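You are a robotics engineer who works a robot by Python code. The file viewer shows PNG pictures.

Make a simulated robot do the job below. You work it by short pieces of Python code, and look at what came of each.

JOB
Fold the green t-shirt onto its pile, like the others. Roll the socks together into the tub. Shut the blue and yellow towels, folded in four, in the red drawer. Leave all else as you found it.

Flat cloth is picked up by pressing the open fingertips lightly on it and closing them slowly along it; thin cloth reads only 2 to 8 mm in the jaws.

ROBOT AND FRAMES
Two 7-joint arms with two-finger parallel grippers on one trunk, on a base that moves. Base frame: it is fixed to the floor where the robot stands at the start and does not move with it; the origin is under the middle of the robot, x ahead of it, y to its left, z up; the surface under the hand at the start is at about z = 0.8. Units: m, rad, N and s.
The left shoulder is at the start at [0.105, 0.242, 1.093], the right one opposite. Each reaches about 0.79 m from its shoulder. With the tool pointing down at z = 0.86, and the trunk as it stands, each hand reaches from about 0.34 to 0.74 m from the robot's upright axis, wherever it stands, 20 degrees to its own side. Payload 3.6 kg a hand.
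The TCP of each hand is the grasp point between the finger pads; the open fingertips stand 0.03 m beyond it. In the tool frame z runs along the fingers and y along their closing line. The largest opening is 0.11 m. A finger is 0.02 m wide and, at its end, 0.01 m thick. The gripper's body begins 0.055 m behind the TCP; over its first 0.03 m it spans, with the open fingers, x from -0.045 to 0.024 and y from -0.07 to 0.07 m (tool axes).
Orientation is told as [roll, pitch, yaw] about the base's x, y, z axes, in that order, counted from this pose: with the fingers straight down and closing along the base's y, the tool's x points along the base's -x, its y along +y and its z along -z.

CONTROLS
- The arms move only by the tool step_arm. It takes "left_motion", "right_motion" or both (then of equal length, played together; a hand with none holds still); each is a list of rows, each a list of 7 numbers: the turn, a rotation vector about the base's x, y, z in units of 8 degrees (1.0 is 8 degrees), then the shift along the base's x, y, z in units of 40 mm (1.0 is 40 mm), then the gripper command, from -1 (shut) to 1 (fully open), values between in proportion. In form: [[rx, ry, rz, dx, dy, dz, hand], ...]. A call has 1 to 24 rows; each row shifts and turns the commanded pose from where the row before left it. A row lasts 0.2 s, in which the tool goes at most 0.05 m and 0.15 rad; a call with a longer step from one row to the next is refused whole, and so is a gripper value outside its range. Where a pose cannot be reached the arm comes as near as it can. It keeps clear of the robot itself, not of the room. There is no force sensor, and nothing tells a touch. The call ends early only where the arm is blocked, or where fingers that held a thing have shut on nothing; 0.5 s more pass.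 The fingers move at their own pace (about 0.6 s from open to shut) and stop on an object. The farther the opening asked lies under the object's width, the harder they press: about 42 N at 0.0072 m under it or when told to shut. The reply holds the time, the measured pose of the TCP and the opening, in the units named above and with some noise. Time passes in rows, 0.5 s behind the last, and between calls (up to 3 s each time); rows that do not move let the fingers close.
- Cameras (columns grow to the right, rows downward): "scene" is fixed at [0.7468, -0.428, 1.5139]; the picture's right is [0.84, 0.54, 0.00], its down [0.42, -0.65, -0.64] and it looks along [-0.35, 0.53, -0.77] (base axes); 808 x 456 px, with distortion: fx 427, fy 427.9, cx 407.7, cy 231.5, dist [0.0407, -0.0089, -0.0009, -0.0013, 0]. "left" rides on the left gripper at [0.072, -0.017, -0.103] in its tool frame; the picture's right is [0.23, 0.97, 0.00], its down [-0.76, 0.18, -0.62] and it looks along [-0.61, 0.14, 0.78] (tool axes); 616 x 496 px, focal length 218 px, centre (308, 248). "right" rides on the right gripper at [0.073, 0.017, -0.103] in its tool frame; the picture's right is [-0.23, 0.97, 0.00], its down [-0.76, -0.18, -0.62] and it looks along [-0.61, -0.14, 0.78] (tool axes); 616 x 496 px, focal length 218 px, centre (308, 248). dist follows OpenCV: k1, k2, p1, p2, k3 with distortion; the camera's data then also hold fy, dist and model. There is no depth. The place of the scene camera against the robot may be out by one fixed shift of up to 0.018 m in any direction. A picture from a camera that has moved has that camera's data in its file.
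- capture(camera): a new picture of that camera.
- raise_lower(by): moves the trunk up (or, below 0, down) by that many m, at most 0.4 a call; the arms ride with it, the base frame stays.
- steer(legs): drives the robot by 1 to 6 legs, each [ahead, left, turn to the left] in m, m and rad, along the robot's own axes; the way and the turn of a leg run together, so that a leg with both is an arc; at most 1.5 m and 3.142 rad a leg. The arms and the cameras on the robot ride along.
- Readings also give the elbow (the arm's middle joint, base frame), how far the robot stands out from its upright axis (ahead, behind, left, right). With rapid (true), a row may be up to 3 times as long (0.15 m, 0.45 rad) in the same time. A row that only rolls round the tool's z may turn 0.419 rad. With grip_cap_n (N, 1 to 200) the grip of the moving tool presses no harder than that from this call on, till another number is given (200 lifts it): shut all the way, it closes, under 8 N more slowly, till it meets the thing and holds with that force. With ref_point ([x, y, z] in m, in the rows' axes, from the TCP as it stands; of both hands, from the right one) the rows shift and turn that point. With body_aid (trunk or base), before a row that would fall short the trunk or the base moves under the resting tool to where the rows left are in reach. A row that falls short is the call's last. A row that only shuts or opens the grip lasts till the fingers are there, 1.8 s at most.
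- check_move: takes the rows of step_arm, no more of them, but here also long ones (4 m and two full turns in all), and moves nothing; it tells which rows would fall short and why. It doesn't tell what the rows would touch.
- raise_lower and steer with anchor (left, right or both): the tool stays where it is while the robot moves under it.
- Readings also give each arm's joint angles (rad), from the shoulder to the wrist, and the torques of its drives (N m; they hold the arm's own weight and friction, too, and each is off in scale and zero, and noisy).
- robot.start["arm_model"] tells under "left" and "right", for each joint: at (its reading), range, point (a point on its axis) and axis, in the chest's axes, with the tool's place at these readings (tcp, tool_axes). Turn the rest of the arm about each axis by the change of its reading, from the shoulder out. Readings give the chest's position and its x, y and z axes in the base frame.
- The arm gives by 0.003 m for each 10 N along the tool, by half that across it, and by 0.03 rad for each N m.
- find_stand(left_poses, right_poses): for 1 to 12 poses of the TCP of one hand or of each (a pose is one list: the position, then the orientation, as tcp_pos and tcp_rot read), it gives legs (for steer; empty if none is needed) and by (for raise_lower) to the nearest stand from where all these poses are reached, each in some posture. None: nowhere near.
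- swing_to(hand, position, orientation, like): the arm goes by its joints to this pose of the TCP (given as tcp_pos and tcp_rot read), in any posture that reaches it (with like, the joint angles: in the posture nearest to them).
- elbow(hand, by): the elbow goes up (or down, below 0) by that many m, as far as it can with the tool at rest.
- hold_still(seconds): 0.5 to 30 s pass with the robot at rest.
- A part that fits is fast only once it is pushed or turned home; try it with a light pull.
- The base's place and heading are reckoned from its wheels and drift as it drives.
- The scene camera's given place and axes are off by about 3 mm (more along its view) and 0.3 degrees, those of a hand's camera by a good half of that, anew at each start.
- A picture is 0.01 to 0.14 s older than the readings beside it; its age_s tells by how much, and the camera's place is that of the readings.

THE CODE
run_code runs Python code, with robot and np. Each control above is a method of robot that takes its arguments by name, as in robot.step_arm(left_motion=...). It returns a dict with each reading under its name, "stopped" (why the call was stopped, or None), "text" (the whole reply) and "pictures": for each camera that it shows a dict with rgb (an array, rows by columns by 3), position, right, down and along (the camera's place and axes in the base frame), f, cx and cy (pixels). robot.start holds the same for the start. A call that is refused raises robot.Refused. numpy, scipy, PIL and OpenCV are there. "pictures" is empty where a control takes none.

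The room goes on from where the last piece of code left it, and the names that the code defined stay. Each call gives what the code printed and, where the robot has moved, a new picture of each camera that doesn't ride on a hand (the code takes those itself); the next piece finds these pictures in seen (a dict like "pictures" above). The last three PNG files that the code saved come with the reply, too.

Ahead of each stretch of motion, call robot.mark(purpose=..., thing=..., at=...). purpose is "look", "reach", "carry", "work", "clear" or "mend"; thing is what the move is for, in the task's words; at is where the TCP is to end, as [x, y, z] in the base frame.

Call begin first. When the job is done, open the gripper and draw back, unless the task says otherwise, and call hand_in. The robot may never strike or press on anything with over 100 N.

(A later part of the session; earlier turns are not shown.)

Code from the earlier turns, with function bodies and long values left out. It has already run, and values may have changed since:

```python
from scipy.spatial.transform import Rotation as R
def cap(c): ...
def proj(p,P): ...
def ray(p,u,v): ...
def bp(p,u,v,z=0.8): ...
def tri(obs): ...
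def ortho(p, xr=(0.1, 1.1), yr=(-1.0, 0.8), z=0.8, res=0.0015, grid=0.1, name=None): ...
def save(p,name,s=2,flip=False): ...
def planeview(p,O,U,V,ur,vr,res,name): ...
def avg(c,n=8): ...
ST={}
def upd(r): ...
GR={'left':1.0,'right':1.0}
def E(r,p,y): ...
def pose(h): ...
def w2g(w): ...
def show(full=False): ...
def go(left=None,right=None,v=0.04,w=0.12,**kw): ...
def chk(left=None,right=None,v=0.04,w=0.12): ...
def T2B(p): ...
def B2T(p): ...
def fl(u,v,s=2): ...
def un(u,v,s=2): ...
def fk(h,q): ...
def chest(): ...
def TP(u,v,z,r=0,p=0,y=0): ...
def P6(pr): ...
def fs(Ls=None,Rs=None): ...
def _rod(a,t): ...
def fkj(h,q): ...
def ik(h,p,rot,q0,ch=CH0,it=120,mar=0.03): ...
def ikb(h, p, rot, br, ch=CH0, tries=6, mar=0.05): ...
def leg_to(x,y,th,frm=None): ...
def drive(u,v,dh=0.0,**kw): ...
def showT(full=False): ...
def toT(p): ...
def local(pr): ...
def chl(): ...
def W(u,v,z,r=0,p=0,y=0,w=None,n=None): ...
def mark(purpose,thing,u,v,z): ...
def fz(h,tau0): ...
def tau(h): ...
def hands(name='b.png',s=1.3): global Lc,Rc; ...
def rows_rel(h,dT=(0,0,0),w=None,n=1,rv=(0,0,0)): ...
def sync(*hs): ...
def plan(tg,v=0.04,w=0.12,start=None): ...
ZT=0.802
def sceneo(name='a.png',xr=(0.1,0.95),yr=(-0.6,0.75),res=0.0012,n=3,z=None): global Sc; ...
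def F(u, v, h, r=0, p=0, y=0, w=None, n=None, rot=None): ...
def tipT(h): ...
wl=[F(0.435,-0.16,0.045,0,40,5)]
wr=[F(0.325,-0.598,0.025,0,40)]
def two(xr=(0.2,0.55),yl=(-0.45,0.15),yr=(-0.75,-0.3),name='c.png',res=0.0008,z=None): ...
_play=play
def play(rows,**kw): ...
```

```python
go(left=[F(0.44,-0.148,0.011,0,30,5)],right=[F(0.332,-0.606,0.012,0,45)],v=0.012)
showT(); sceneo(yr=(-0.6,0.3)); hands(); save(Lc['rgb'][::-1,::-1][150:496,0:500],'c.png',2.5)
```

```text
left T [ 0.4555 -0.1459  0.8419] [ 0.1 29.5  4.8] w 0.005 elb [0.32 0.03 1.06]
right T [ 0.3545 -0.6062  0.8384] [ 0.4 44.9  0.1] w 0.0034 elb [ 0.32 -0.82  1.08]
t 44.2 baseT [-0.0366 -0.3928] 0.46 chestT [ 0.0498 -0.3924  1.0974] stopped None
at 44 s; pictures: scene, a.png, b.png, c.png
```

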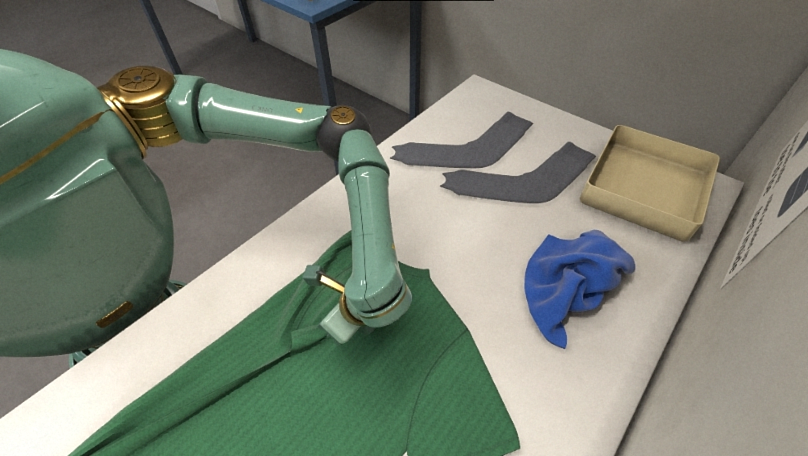

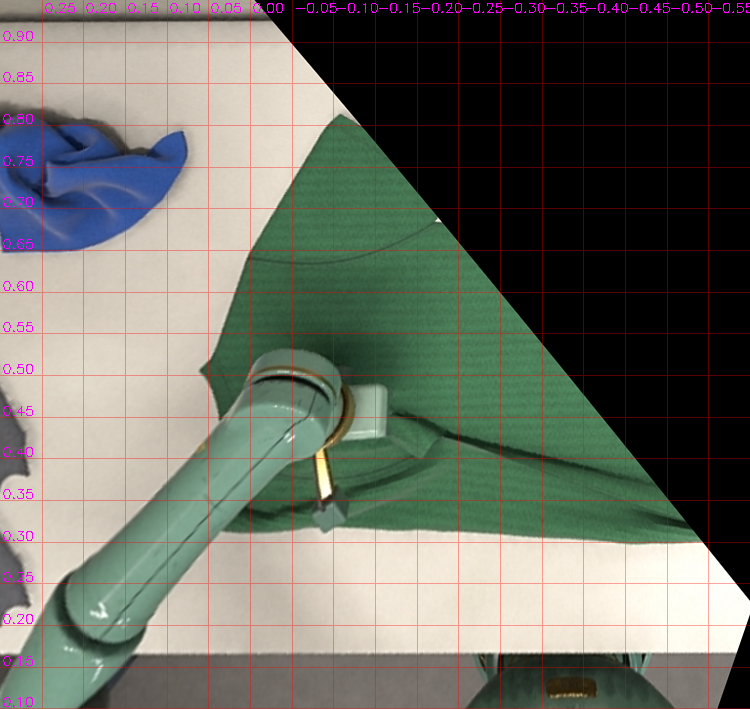

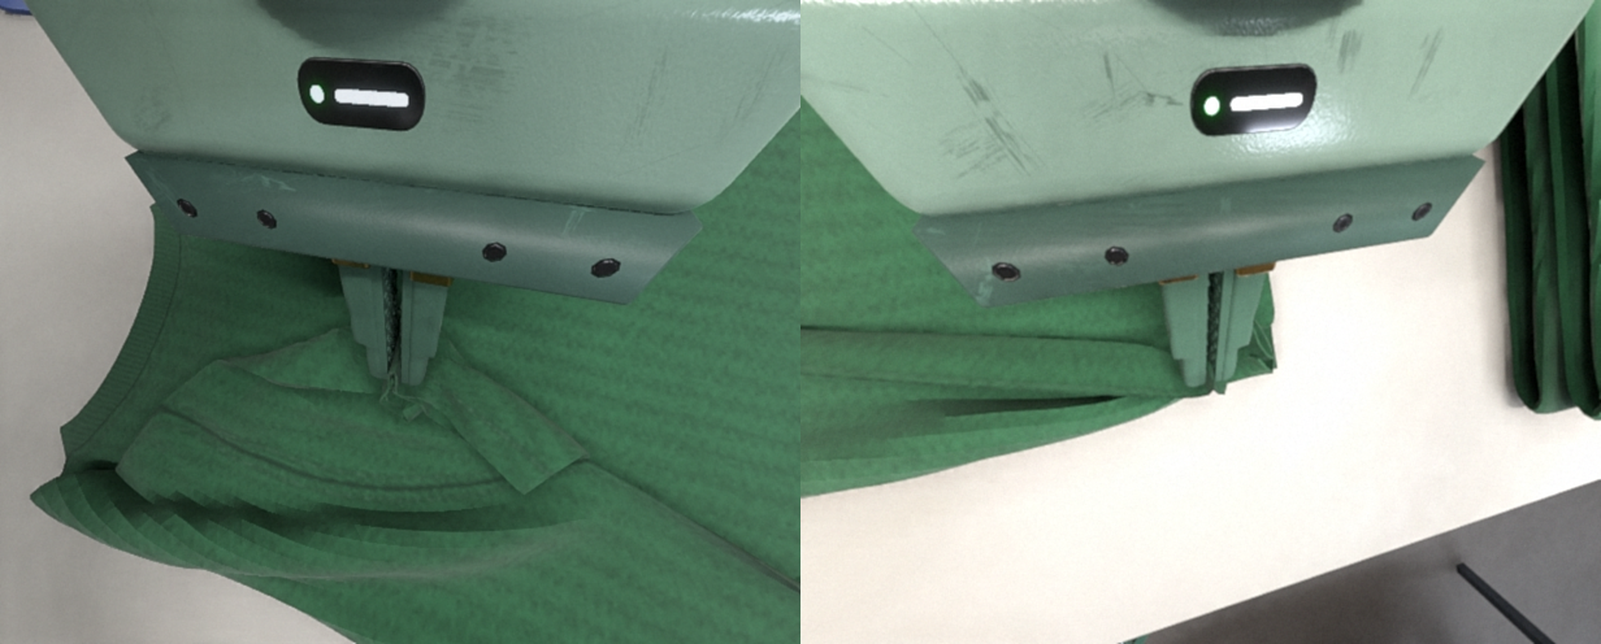

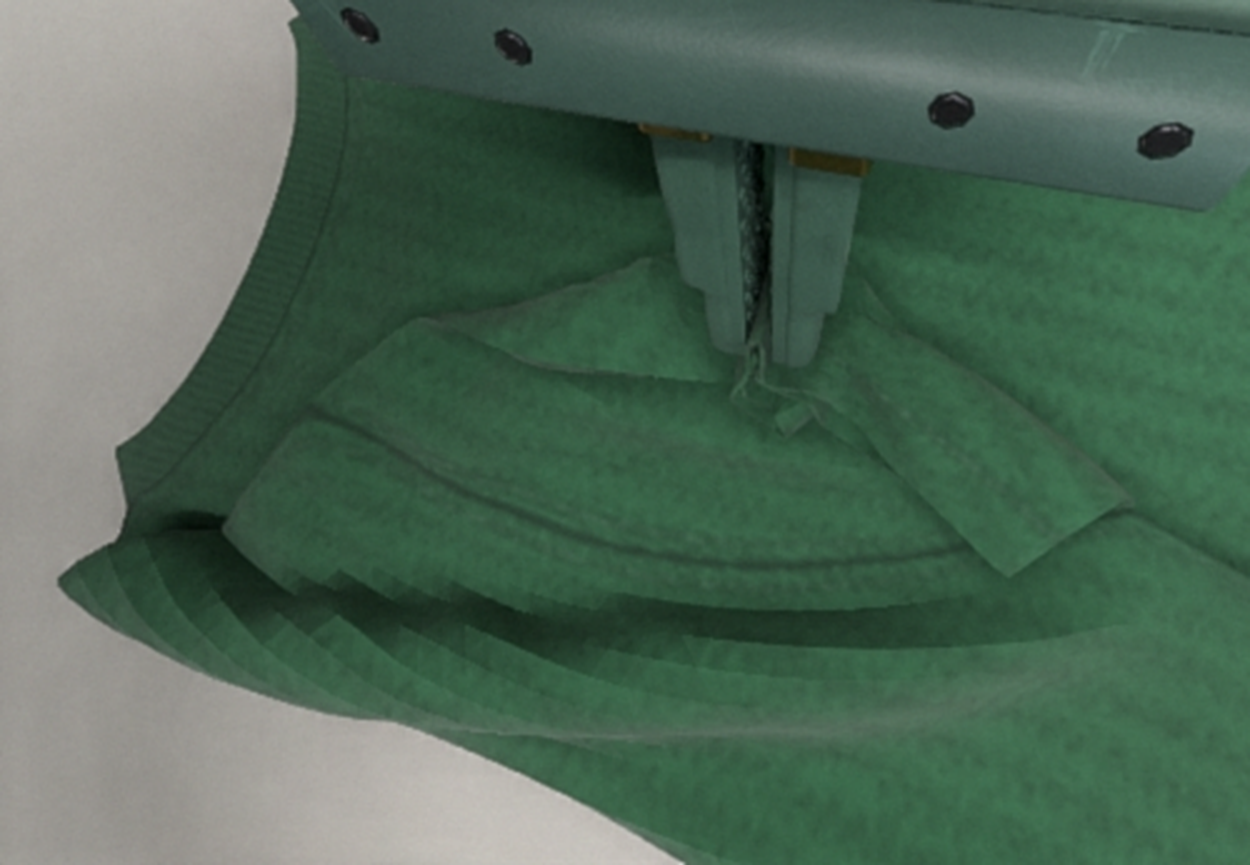

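```python
mark('mend','green t-shirt',0.22,-0.15,0.98)
wl=[F(0.40,-0.148,0.075,0,30,8),F(0.31,-0.15,0.155,0,30,12),F(0.225,-0.153,0.15,0,32,15)]
wr=[F(0.315,-0.604,0.04,0,42),F(0.285,-0.602,0.065,0,38),F(0.255,-0.60,0.06,0,35)]
r=chk(left=wl,right=wr)
if 'every' in r['text']:
    go(left=wl,right=wr,v=0.025)
    showT(); sceneo(yr=(-0.6,0.3)); hands()
```

```text
9 left hand would fall short: row 5, 6 (row 5: joint 5 at its end (1 is at the shoulder); short by 0.031 m and 0.017 rad; another posture of the arm reaches the last pose; with body_aid the robot looks for a place from which the rows are in reach)
at 44 s; pictures: scene
```

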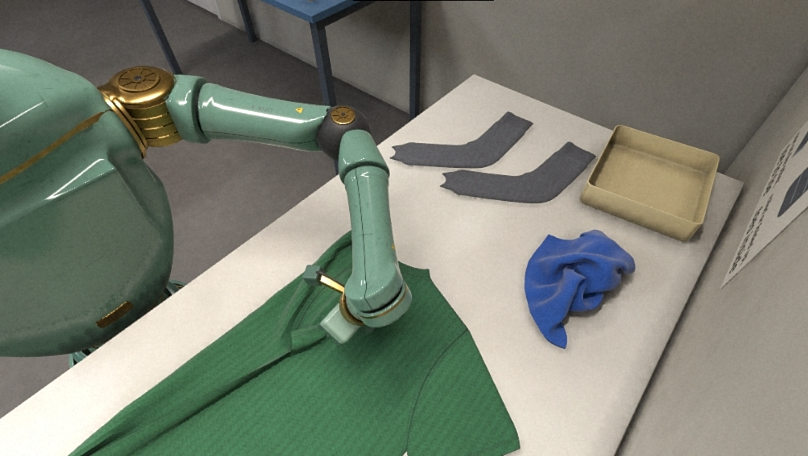

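```python
def tryg(left=None,right=None,v=0.04,w=0.12,**kw):
    tg={}
    if left is not None: tg['left']=left
    if right is not None: tg['right']=right
    rows=plan(tg,v,w); n=len(next(iter(rows.values())))
    if n>24:
        k=int(np.ceil(n/24)); cr={}
        for h in rows:
            cr[h]=[]
            for i in range(0,n,k):
                ch=np.array(rows[h][i:i+k]); q=R.identity()
                for x in ch: q=R.from_rotvec(x[:3]*np.radians(8))*q
                cr[h].append([*map(float,q.as_rotvec()/np.radians(8)),*map(float,ch[:,3:6].sum(0)),float(ch[-1,6])])
    else: cr=rows
    r=robot.check_move(**{h+'_motion':cr[h] for h in cr})
    if 'every row' not in r['text']: print('NOT DONE',n,r['text']); return False
    return play(rows,**kw)
mark('mend','green t-shirt',0.29,-0.15,1.0)
wl=[F(0.40,-0.148,0.075,0,25,6),F(0.285,-0.15,0.175,0,20,8)]
wr=[F(0.315,-0.604,0.04,0,40),F(0.285,-0.602,0.07,0,32)]
if tryg(left=wl,right=wr,v=0.025):
    showT(); sceneo(yr=(-0.6,0.3)); hands(); two()
```

```text
NOT DONE 11 left hand would fall short: row 11 (row 11: joint 5 at its end (1 is at the shoulder); short by 0.01 m and 0.0 rad; another posture of the arm reaches the last pose; with body_aid the robot looks for a place from which the rows are in reach)
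at 44 s; pictures: scene
```

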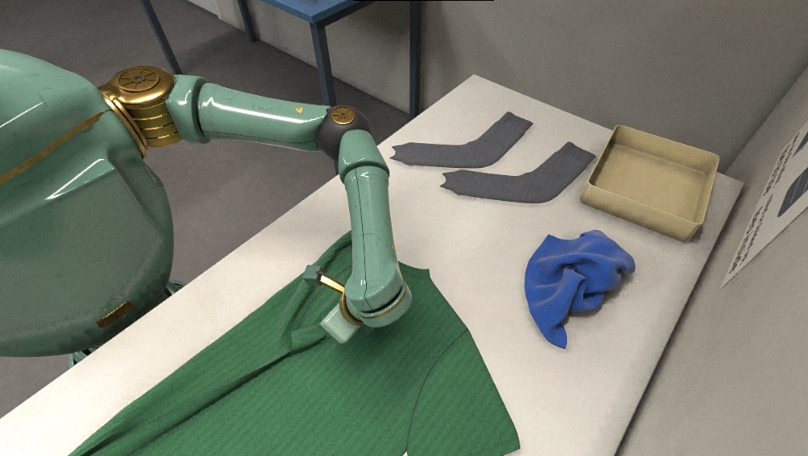

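```python
wl=[F(0.40,-0.148,0.075,0,22,6),F(0.29,-0.15,0.175,0,13,8)]
if tryg(left=wl,right=wr,v=0.025):
    showT(); sceneo(yr=(-0.6,0.3)); hands(); two()
```

```text
left T [ 0.2966 -0.1484  1.0075] [-0.1 12.6  8.1] w 0.005 elb [0.22 0.12 1.16]
right T [ 0.3013 -0.6029  0.899 ] [ 0.3 32.1  0. ] w 0.0034 elb [ 0.28 -0.86  1.12]
t 47.0 baseT [-0.0366 -0.3928] 0.46 chestT [ 0.0488 -0.3926  1.0998] stopped None
at 48 s; pictures: scene, a.png, b.png, c.png
```

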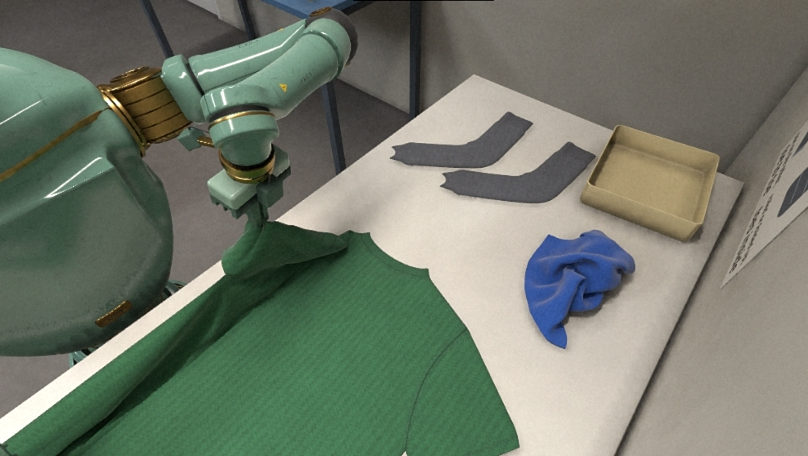

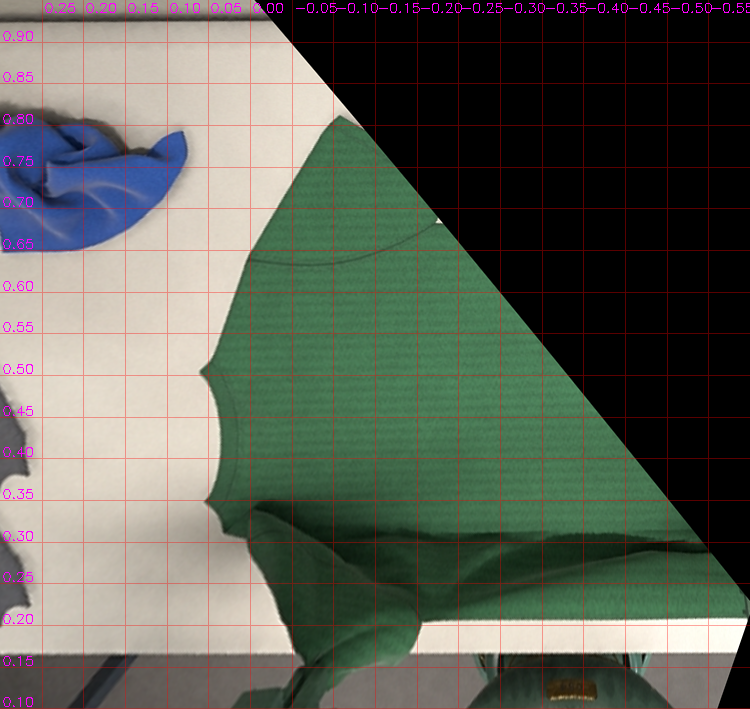

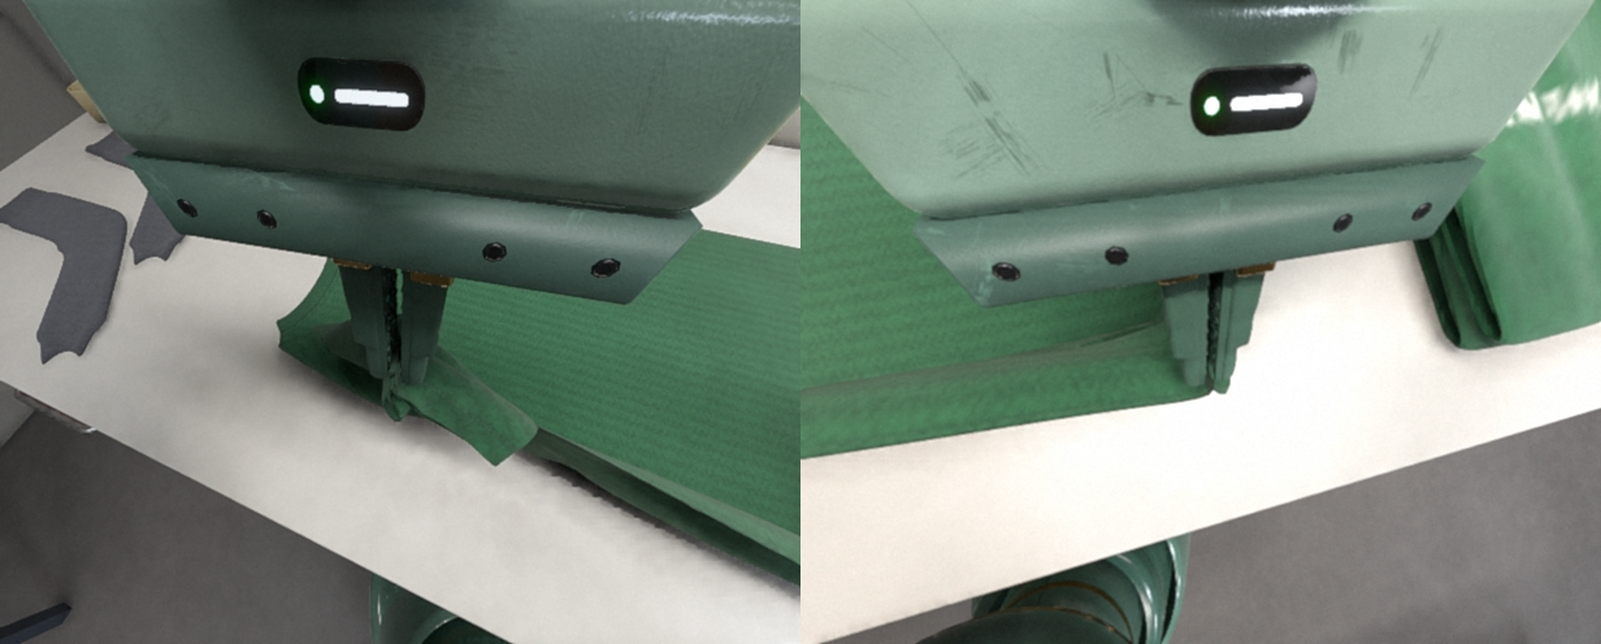

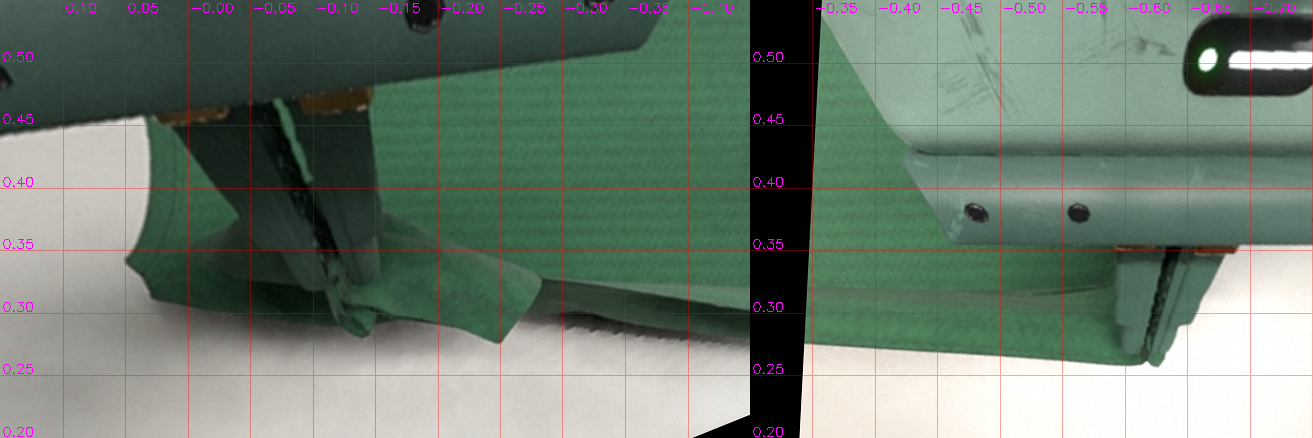

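```python
mark('work','green t-shirt',0.455,-0.14,0.85)
wl=[F(0.33,-0.138,0.13,0,18,8),F(0.435,-0.14,0.03,0,28,5)]
wr=[F(0.30,-0.604,0.055,0,38),F(0.335,-0.606,0.02,0,45)]
if tryg(left=wl,right=wr,v=0.02):
    showT(); sceneo(yr=(-0.6,0.3)); hands(); two()
```

```text
left T [ 0.4489 -0.1381  0.8595] [-0.1 28.1  4.9] w 0.005 elb [0.31 0.04 1.08]
right T [ 0.3569 -0.6062  0.8451] [ 0.1 44.9 -0.3] w 0.0034 elb [ 0.32 -0.82  1.09]
t 50.7 baseT [-0.0366 -0.3928] 0.46 chestT [ 0.0491 -0.3924  1.0996] stopped None
at 51 s; pictures: scene, a.png, b.png, c.png
```

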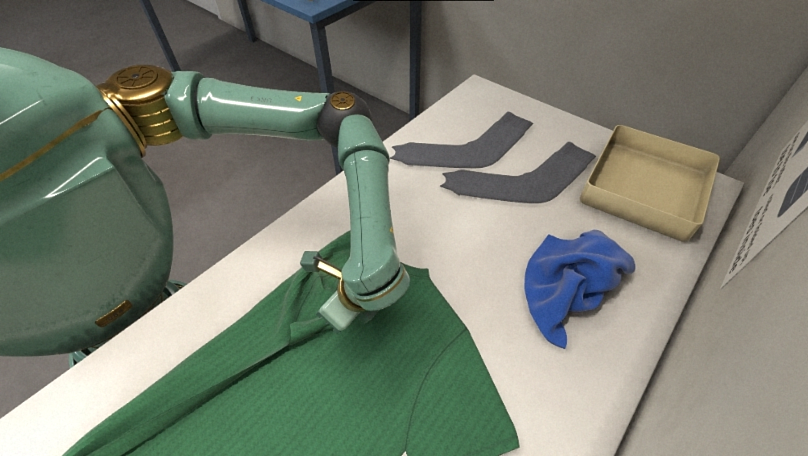

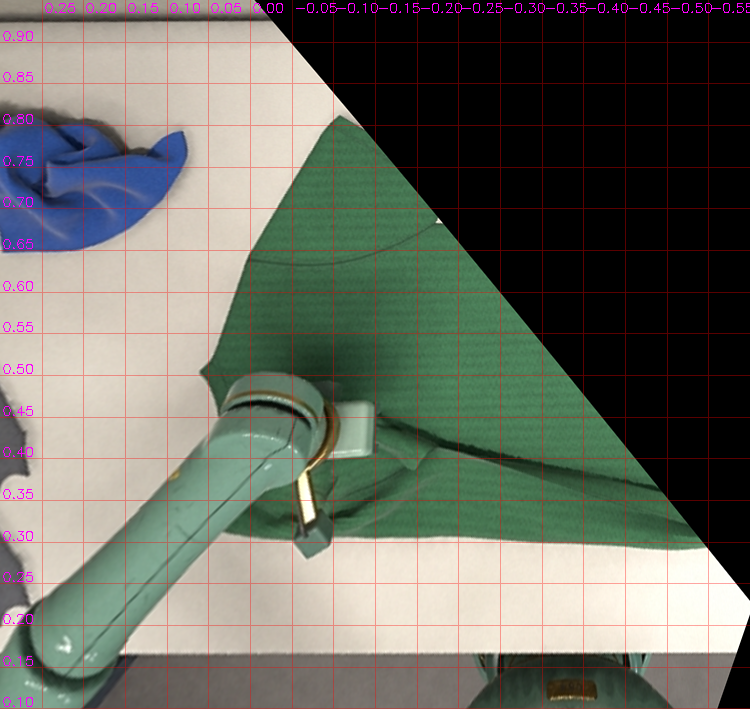

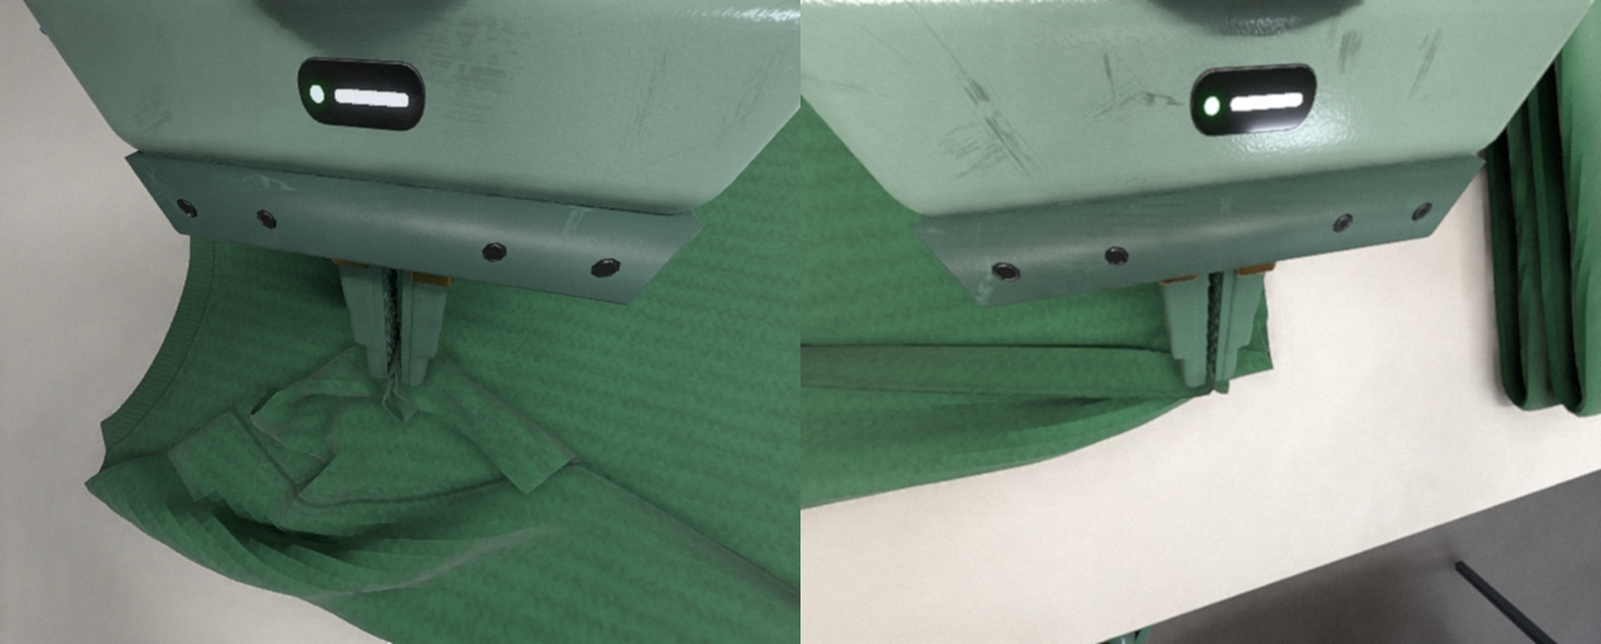

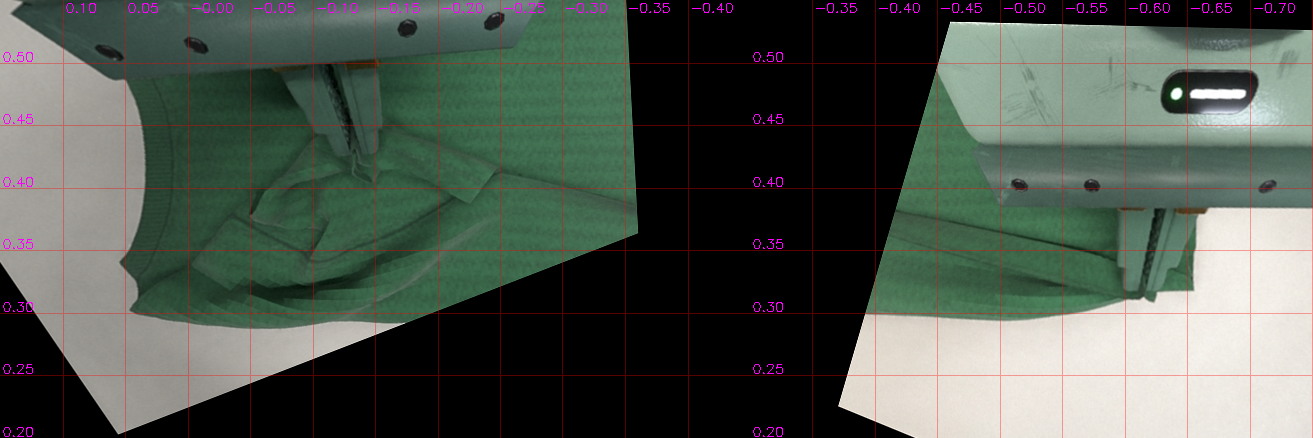

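```python
go(left=[F(0.457,-0.153,0.02,0,28,5)],right=[F(0.338,-0.606,0.016,0,45)],v=0.012)
hands('a.png')
mark('clear','green t-shirt',0.52,-0.15,0.93)
go(left=[F(0.457,-0.153,0.02,0,28,5,0.04,3)],right=[F(0.338,-0.615,0.016,0,45,0,0.04,3)])
hands('b.png'); showT()
```

```text
left T [ 0.4708 -0.1516  0.8501] [-0.  28.   4.9] w 0.04 elb [0.33 0.02 1.07]
right T [ 0.3599 -0.6155  0.8407] [ 0.1 45.  -0.3] w 0.0403 elb [ 0.32 -0.82  1.08]
t 53.1 baseT [-0.0366 -0.3928] 0.46 chestT [ 0.0491 -0.3924  1.0995] stopped None
at 53 s; pictures: scene, a.png, b.png
```

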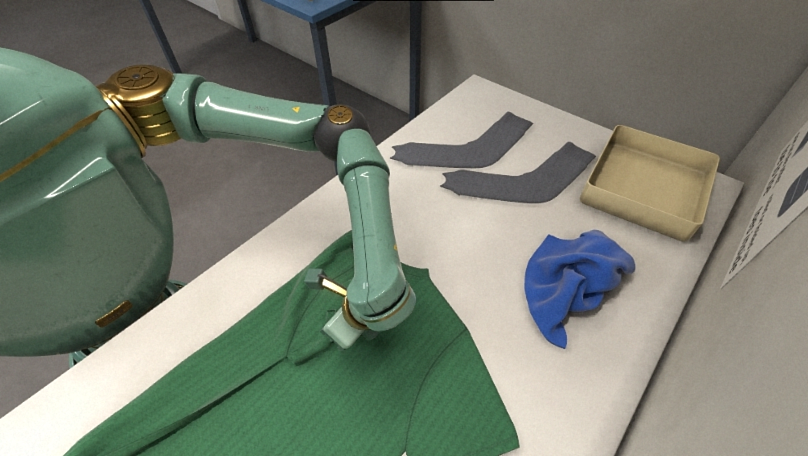

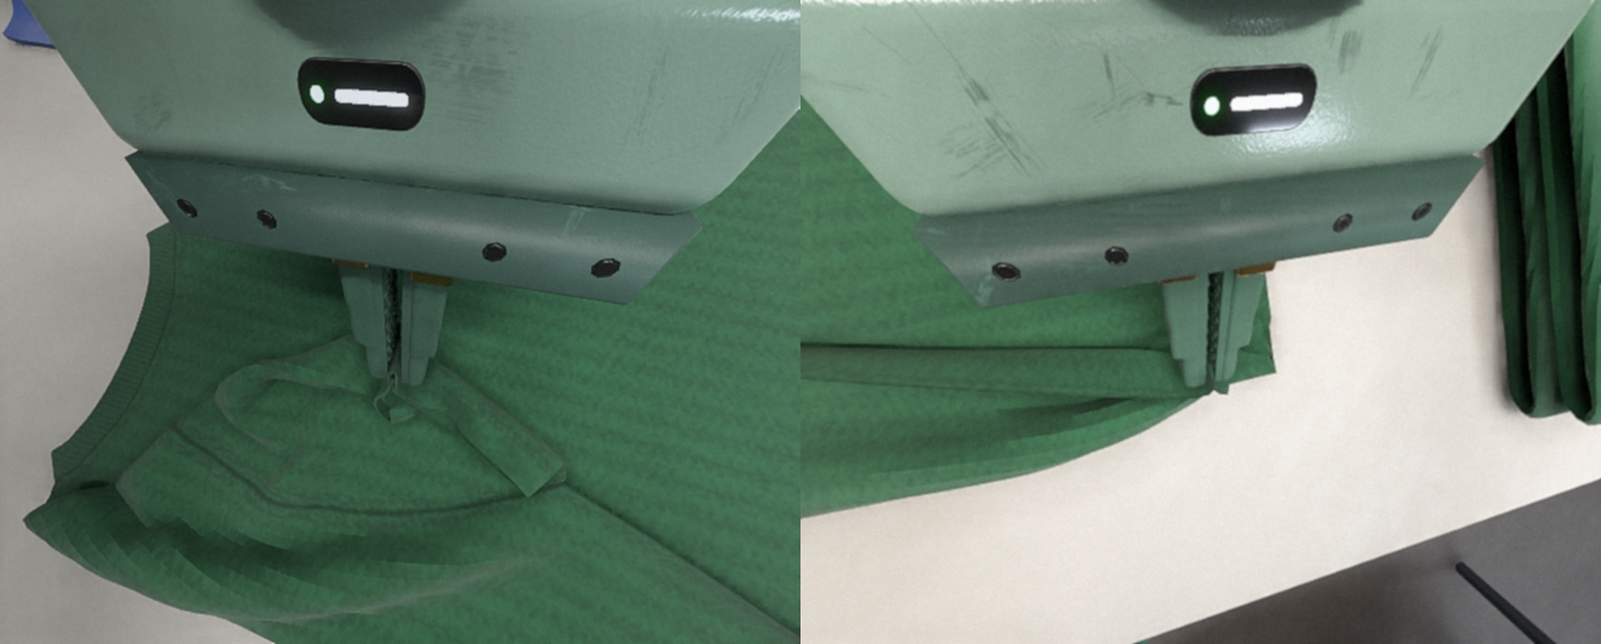

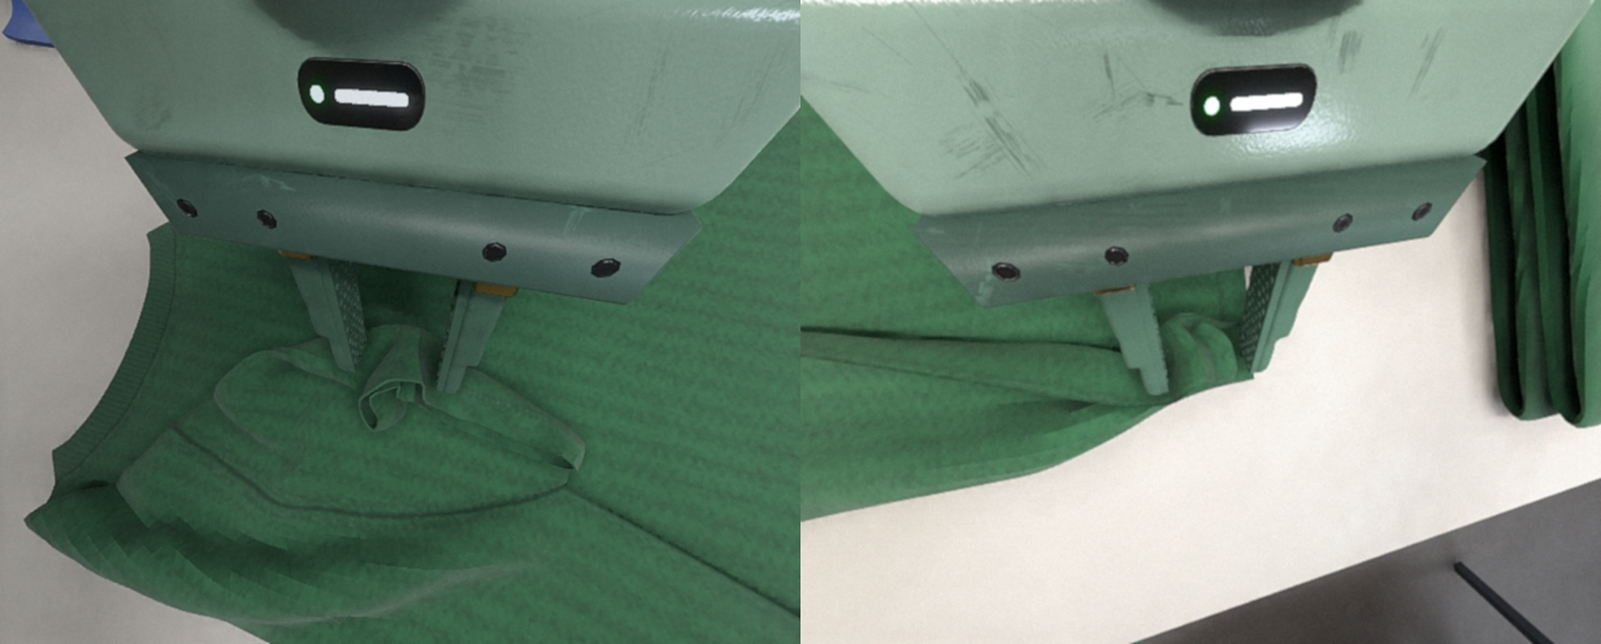

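```python
mark('reach','green t-shirt',0.62,-0.16,1.0)
wl=[F(0.475,-0.153,0.07,0,22,5,0.04),F(0.60,-0.16,0.17,0,-10,-15,0.045)]
wr=[F(0.36,-0.615,0.07,0,35,0,0.04),F(0.53,-0.615,0.17,0,0,0,0.045)]
if tryg(left=wl,right=wr):
    showT(); sceneo(yr=(-0.6,0.3)); hands(); two(xr=(0.2,0.9),yl=(-0.45,0.15),yr=(-0.8,-0.25))
```

```text
left T [ 0.5955 -0.1578  1.0033] [  0.2 -10.  -14.8] w 0.0462 elb [0.33 0.01 1.12]
right T [ 0.5312 -0.6152  1.0037] [ 0.2  0.  -0.2] w 0.0434 elb [ 0.32 -0.81  1.16]
t 55.7 baseT [-0.0366 -0.3928] 0.46 chestT [ 0.0503 -0.3923  1.0971] stopped None
at 56 s; pictures: scene, a.png, b.png, c.png
```

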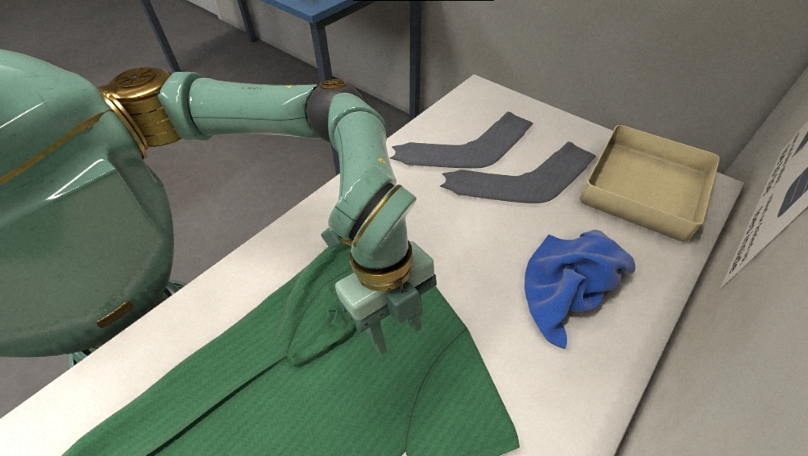

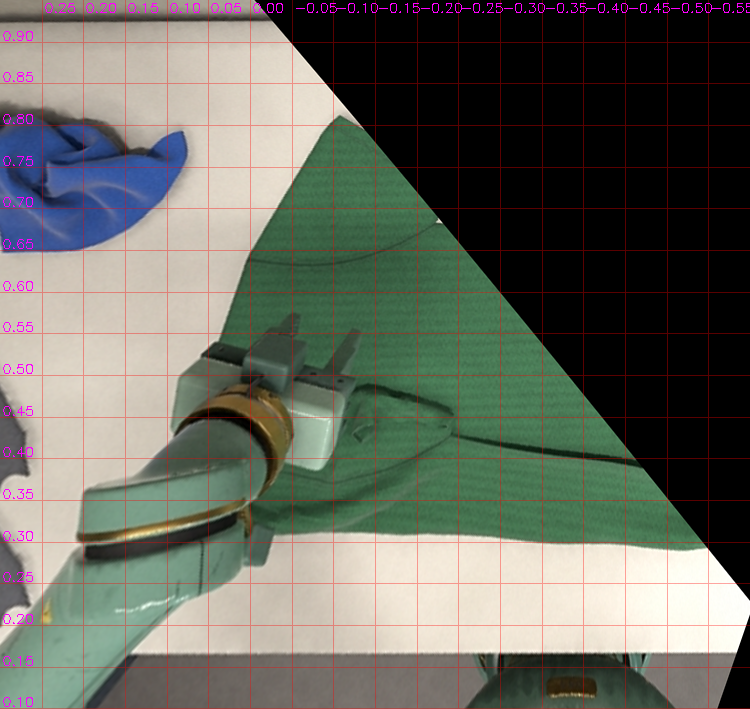

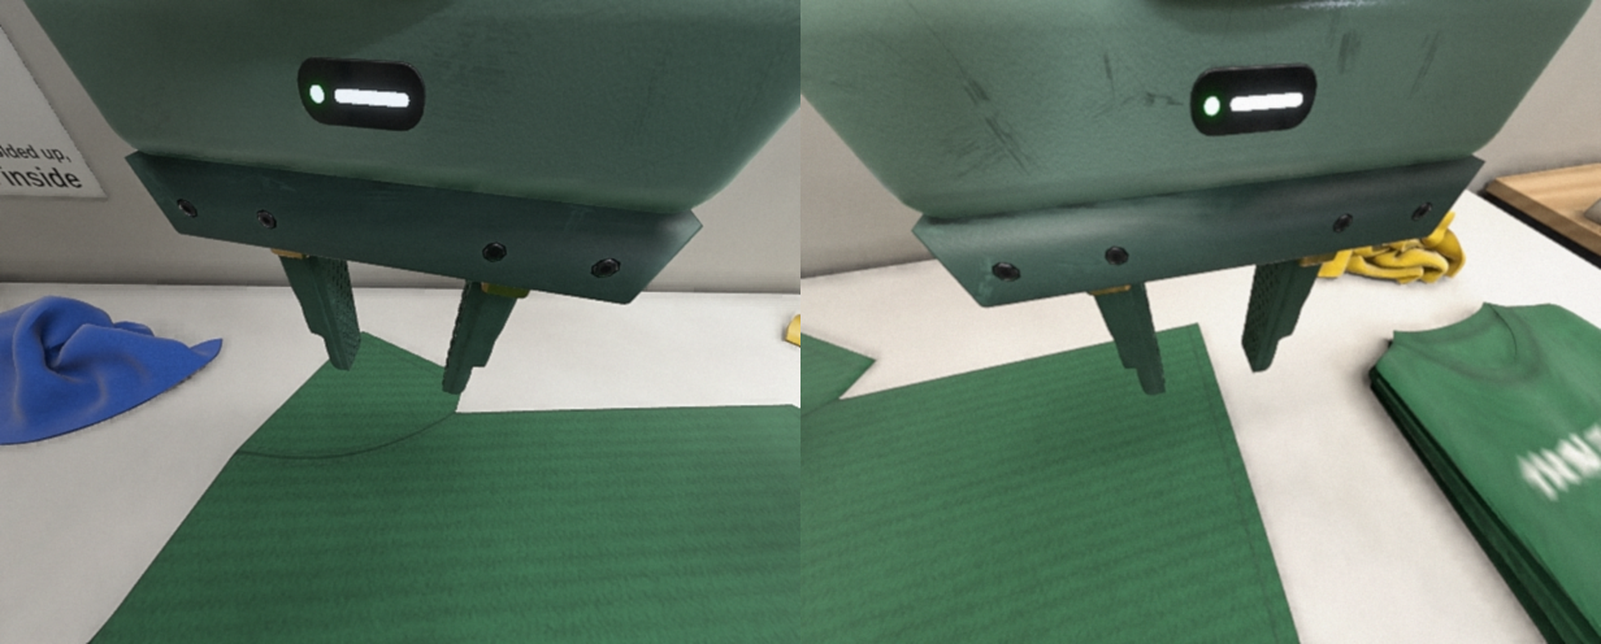

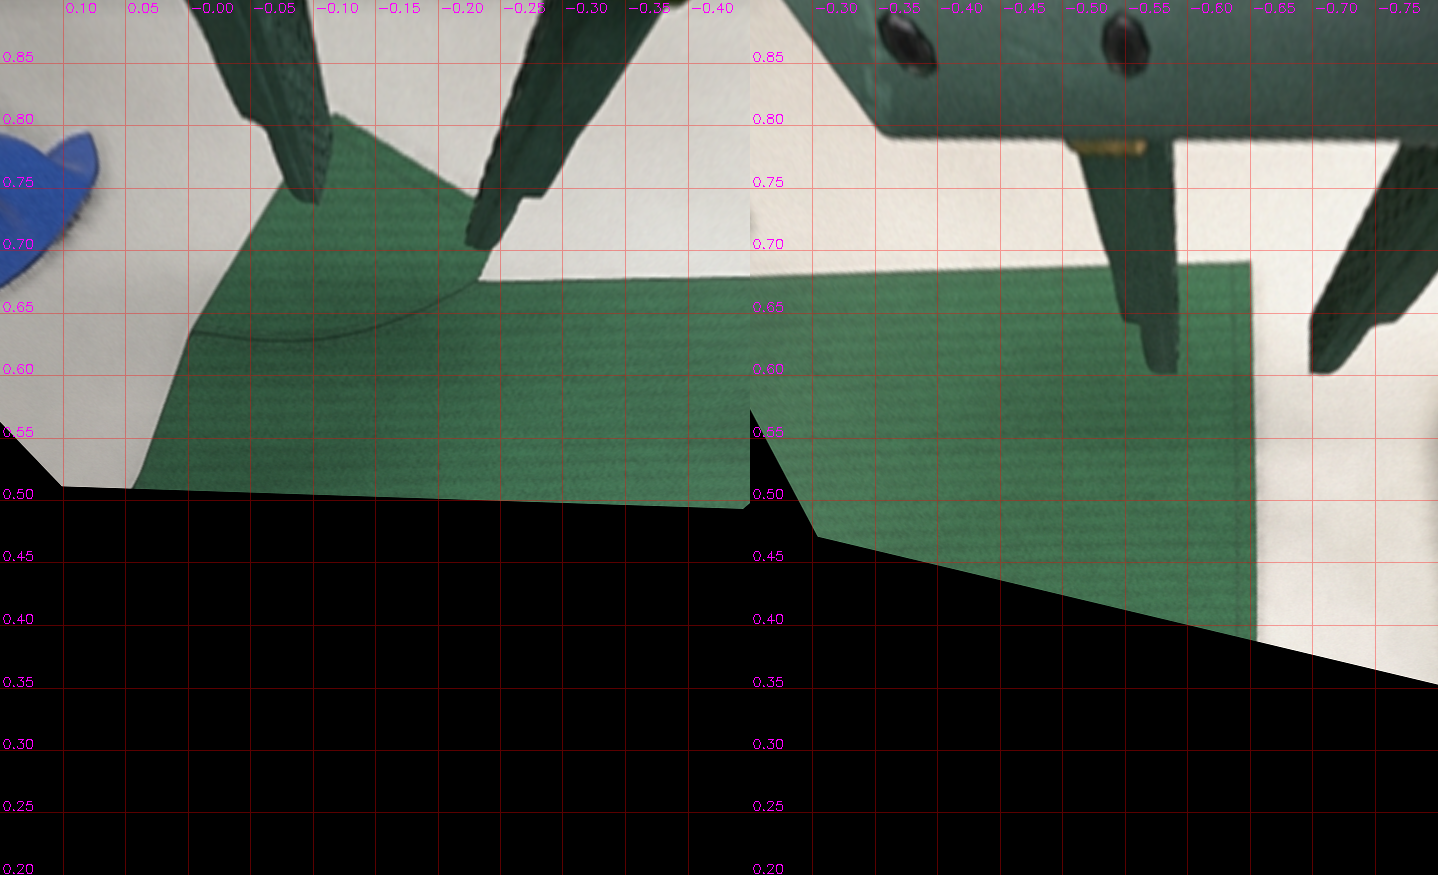

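```python
def touch_h(p): return 0.01*abs(np.sin(np.radians(p)))
mark('reach','green t-shirt',0.75,-0.165,0.835)
wl=[F(0.74,-0.165,0.06,0,-35,-25,0.042),F(0.766,-0.169,touch_h(37)+0.008,0,-37,-27,0.042)]
wr=[F(0.66,-0.615,0.06,0,-15,0,0.042),F(0.679,-0.614,touch_h(17)+0.008,0,-17,0,0.042)]
if tryg(left=wl,right=wr,v=0.035):
    showT(True); t0={h:tau(h) for h in GR}
    go(left=[F(0.766,-0.169,touch_h(37)-0.003,0,-37,-27,0.042,3)],right=[F(0.679,-0.614,touch_h(17)-0.003,0,-17,0,0.042,3)])
    showT(); print({h:(fz(h,t0[h]),tipT(h)) for h in GR}); hands()
```

```text
left T [ 0.7504 -0.1599  0.8411] [  0.  -37.2 -27.1] w 0.04 elb [ 0.36 -0.07  1.01]
   q [1.501, 0.335, -1.07, 0.621, 1.569, -1.084, -0.033] tau [17.75, 2.35, 4.22, 3.55, 0.0, 0.47, -0.12]
right T [ 0.6711 -0.6145  0.8435] [ -0.1 -16.8  -0.1] w 0.0434 elb [ 0.36 -0.75  1.05]
   q [1.681, 0.459, -1.548, 1.033, 1.74, -1.466, 1.038] tau [19.14, 1.07, 6.42, 0.41, 0.04, 0.16, 0.0]
t 58.0 baseT [-0.0366 -0.3928] 0.46 chestT [ 0.0503 -0.3924  1.0971] stopped None
left T [ 0.7496 -0.1601  0.8386] [  0.1 -37.9 -27.2] w 0.0403 elb [ 0.36 -0.07  1.01]
right T [ 0.6704 -0.614   0.8383] [ -0.3 -17.2  -0. ] w 0.0412 elb [ 0.36 -0.74  1.05]
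t 59.7 baseT [-0.0366 -0.3928] 0.46 chestT [ 0.0477 -0.3925  1.0973] stopped None
{'left': (array([-2.4028,  0.6841, 15.3885]), array([ 0.766 , -0.1685,  0.0109])), 'right': (array([ 1.5601,  0.4876, 11.9779]), array([ 0.6793, -0.6142,  0.0056]))}
at 60 s; pictures: scene, b.png
```

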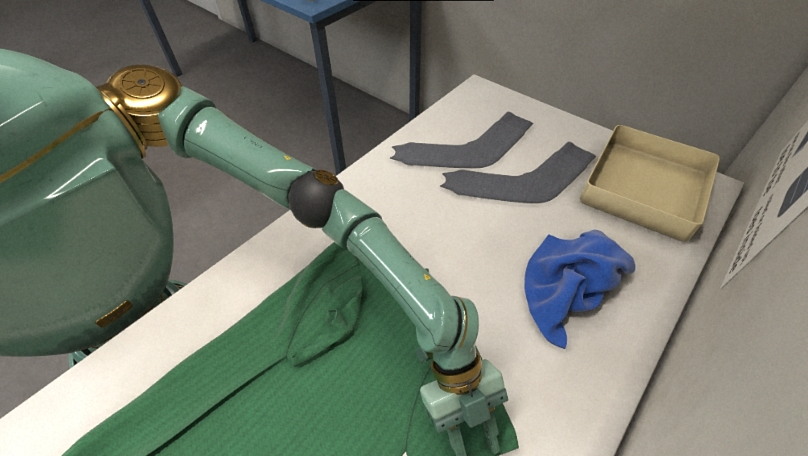

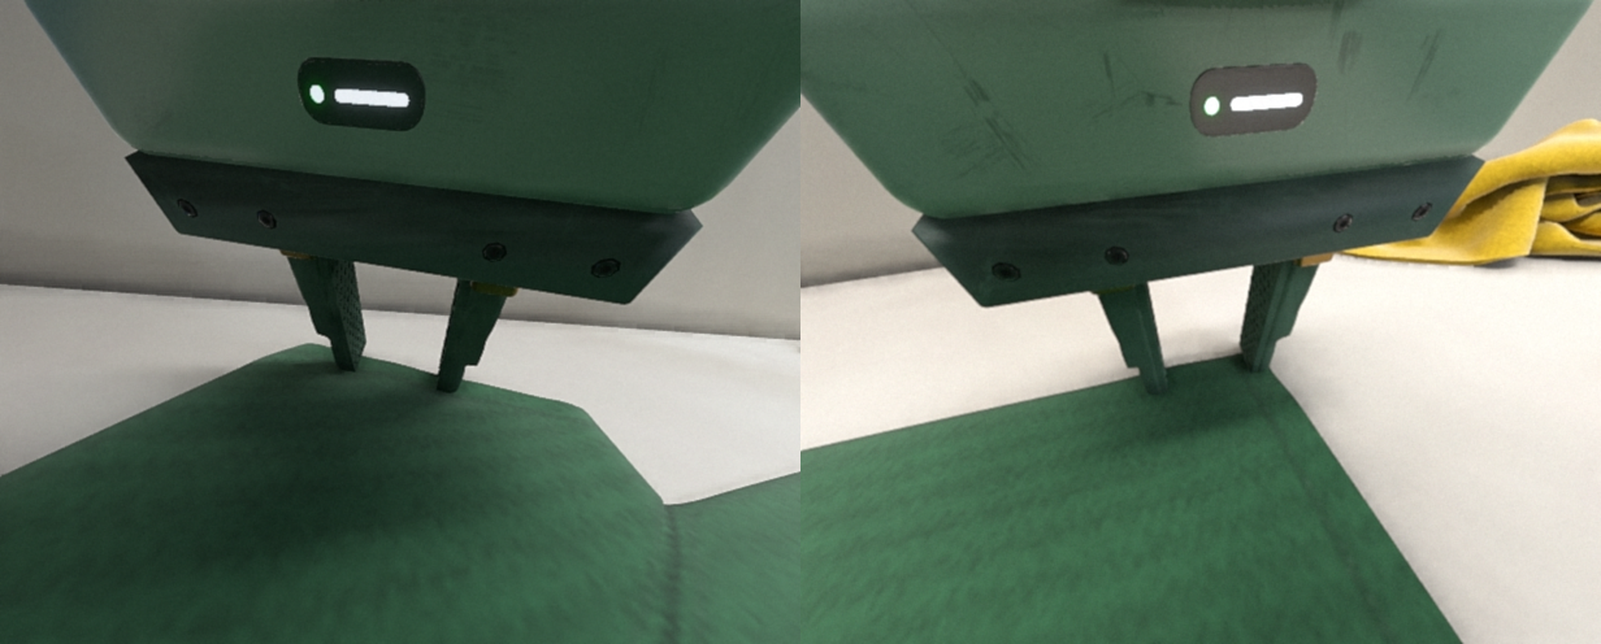

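```python
mark('work','green t-shirt',0.67,-0.165,0.90)
go(left=[F(0.766,-0.169,touch_h(37)-0.001,0,-37,-27,0.0,7),(None,None,None,2)],right=[F(0.679,-0.600,touch_h(17)-0.002,0,-17,0,0.0,7),(None,None,None,2)])
showT(); 
if min(ST['left_width'],ST['right_width'])>0.0015:
    tryg(left=[F(0.745,-0.169,0.025,0,-37,-25),F(0.67,-0.168,0.085,0,-35,-20)],right=[F(0.668,-0.600,0.015,0,-19),F(0.635,-0.602,0.042,0,-25)],v=0.02)
    showT()
hands(); sceneo(yr=(-0.6,0.3));
```

```text
left T [ 0.7499 -0.1601  0.8388] [  0.1 -37.7 -27.2] w 0.0034 elb [ 0.36 -0.07  1.01]
right T [ 0.67   -0.6014  0.8385] [ -0.2 -17.3  -0.1] w 0.0031 elb [ 0.36 -0.74  1.05]
t 61.5 baseT [-0.0366 -0.3929] 0.46 chestT [ 0.0485 -0.3927  1.0973] stopped None
left T [ 0.6543 -0.1613  0.9129] [  0.3 -35.4 -20.3] w 0.0034 elb [0.31 0.04 1.03]
right T [ 0.6228 -0.602   0.8724] [  0.2 -24.8   0.1] w 0.0031 elb [ 0.33 -0.8   1.07]
t 63.5 baseT [-0.0366 -0.3928] 0.46 chestT [ 0.0503 -0.3923  1.0971] stopped None
at 64 s; pictures: scene, b.png, a.png
```

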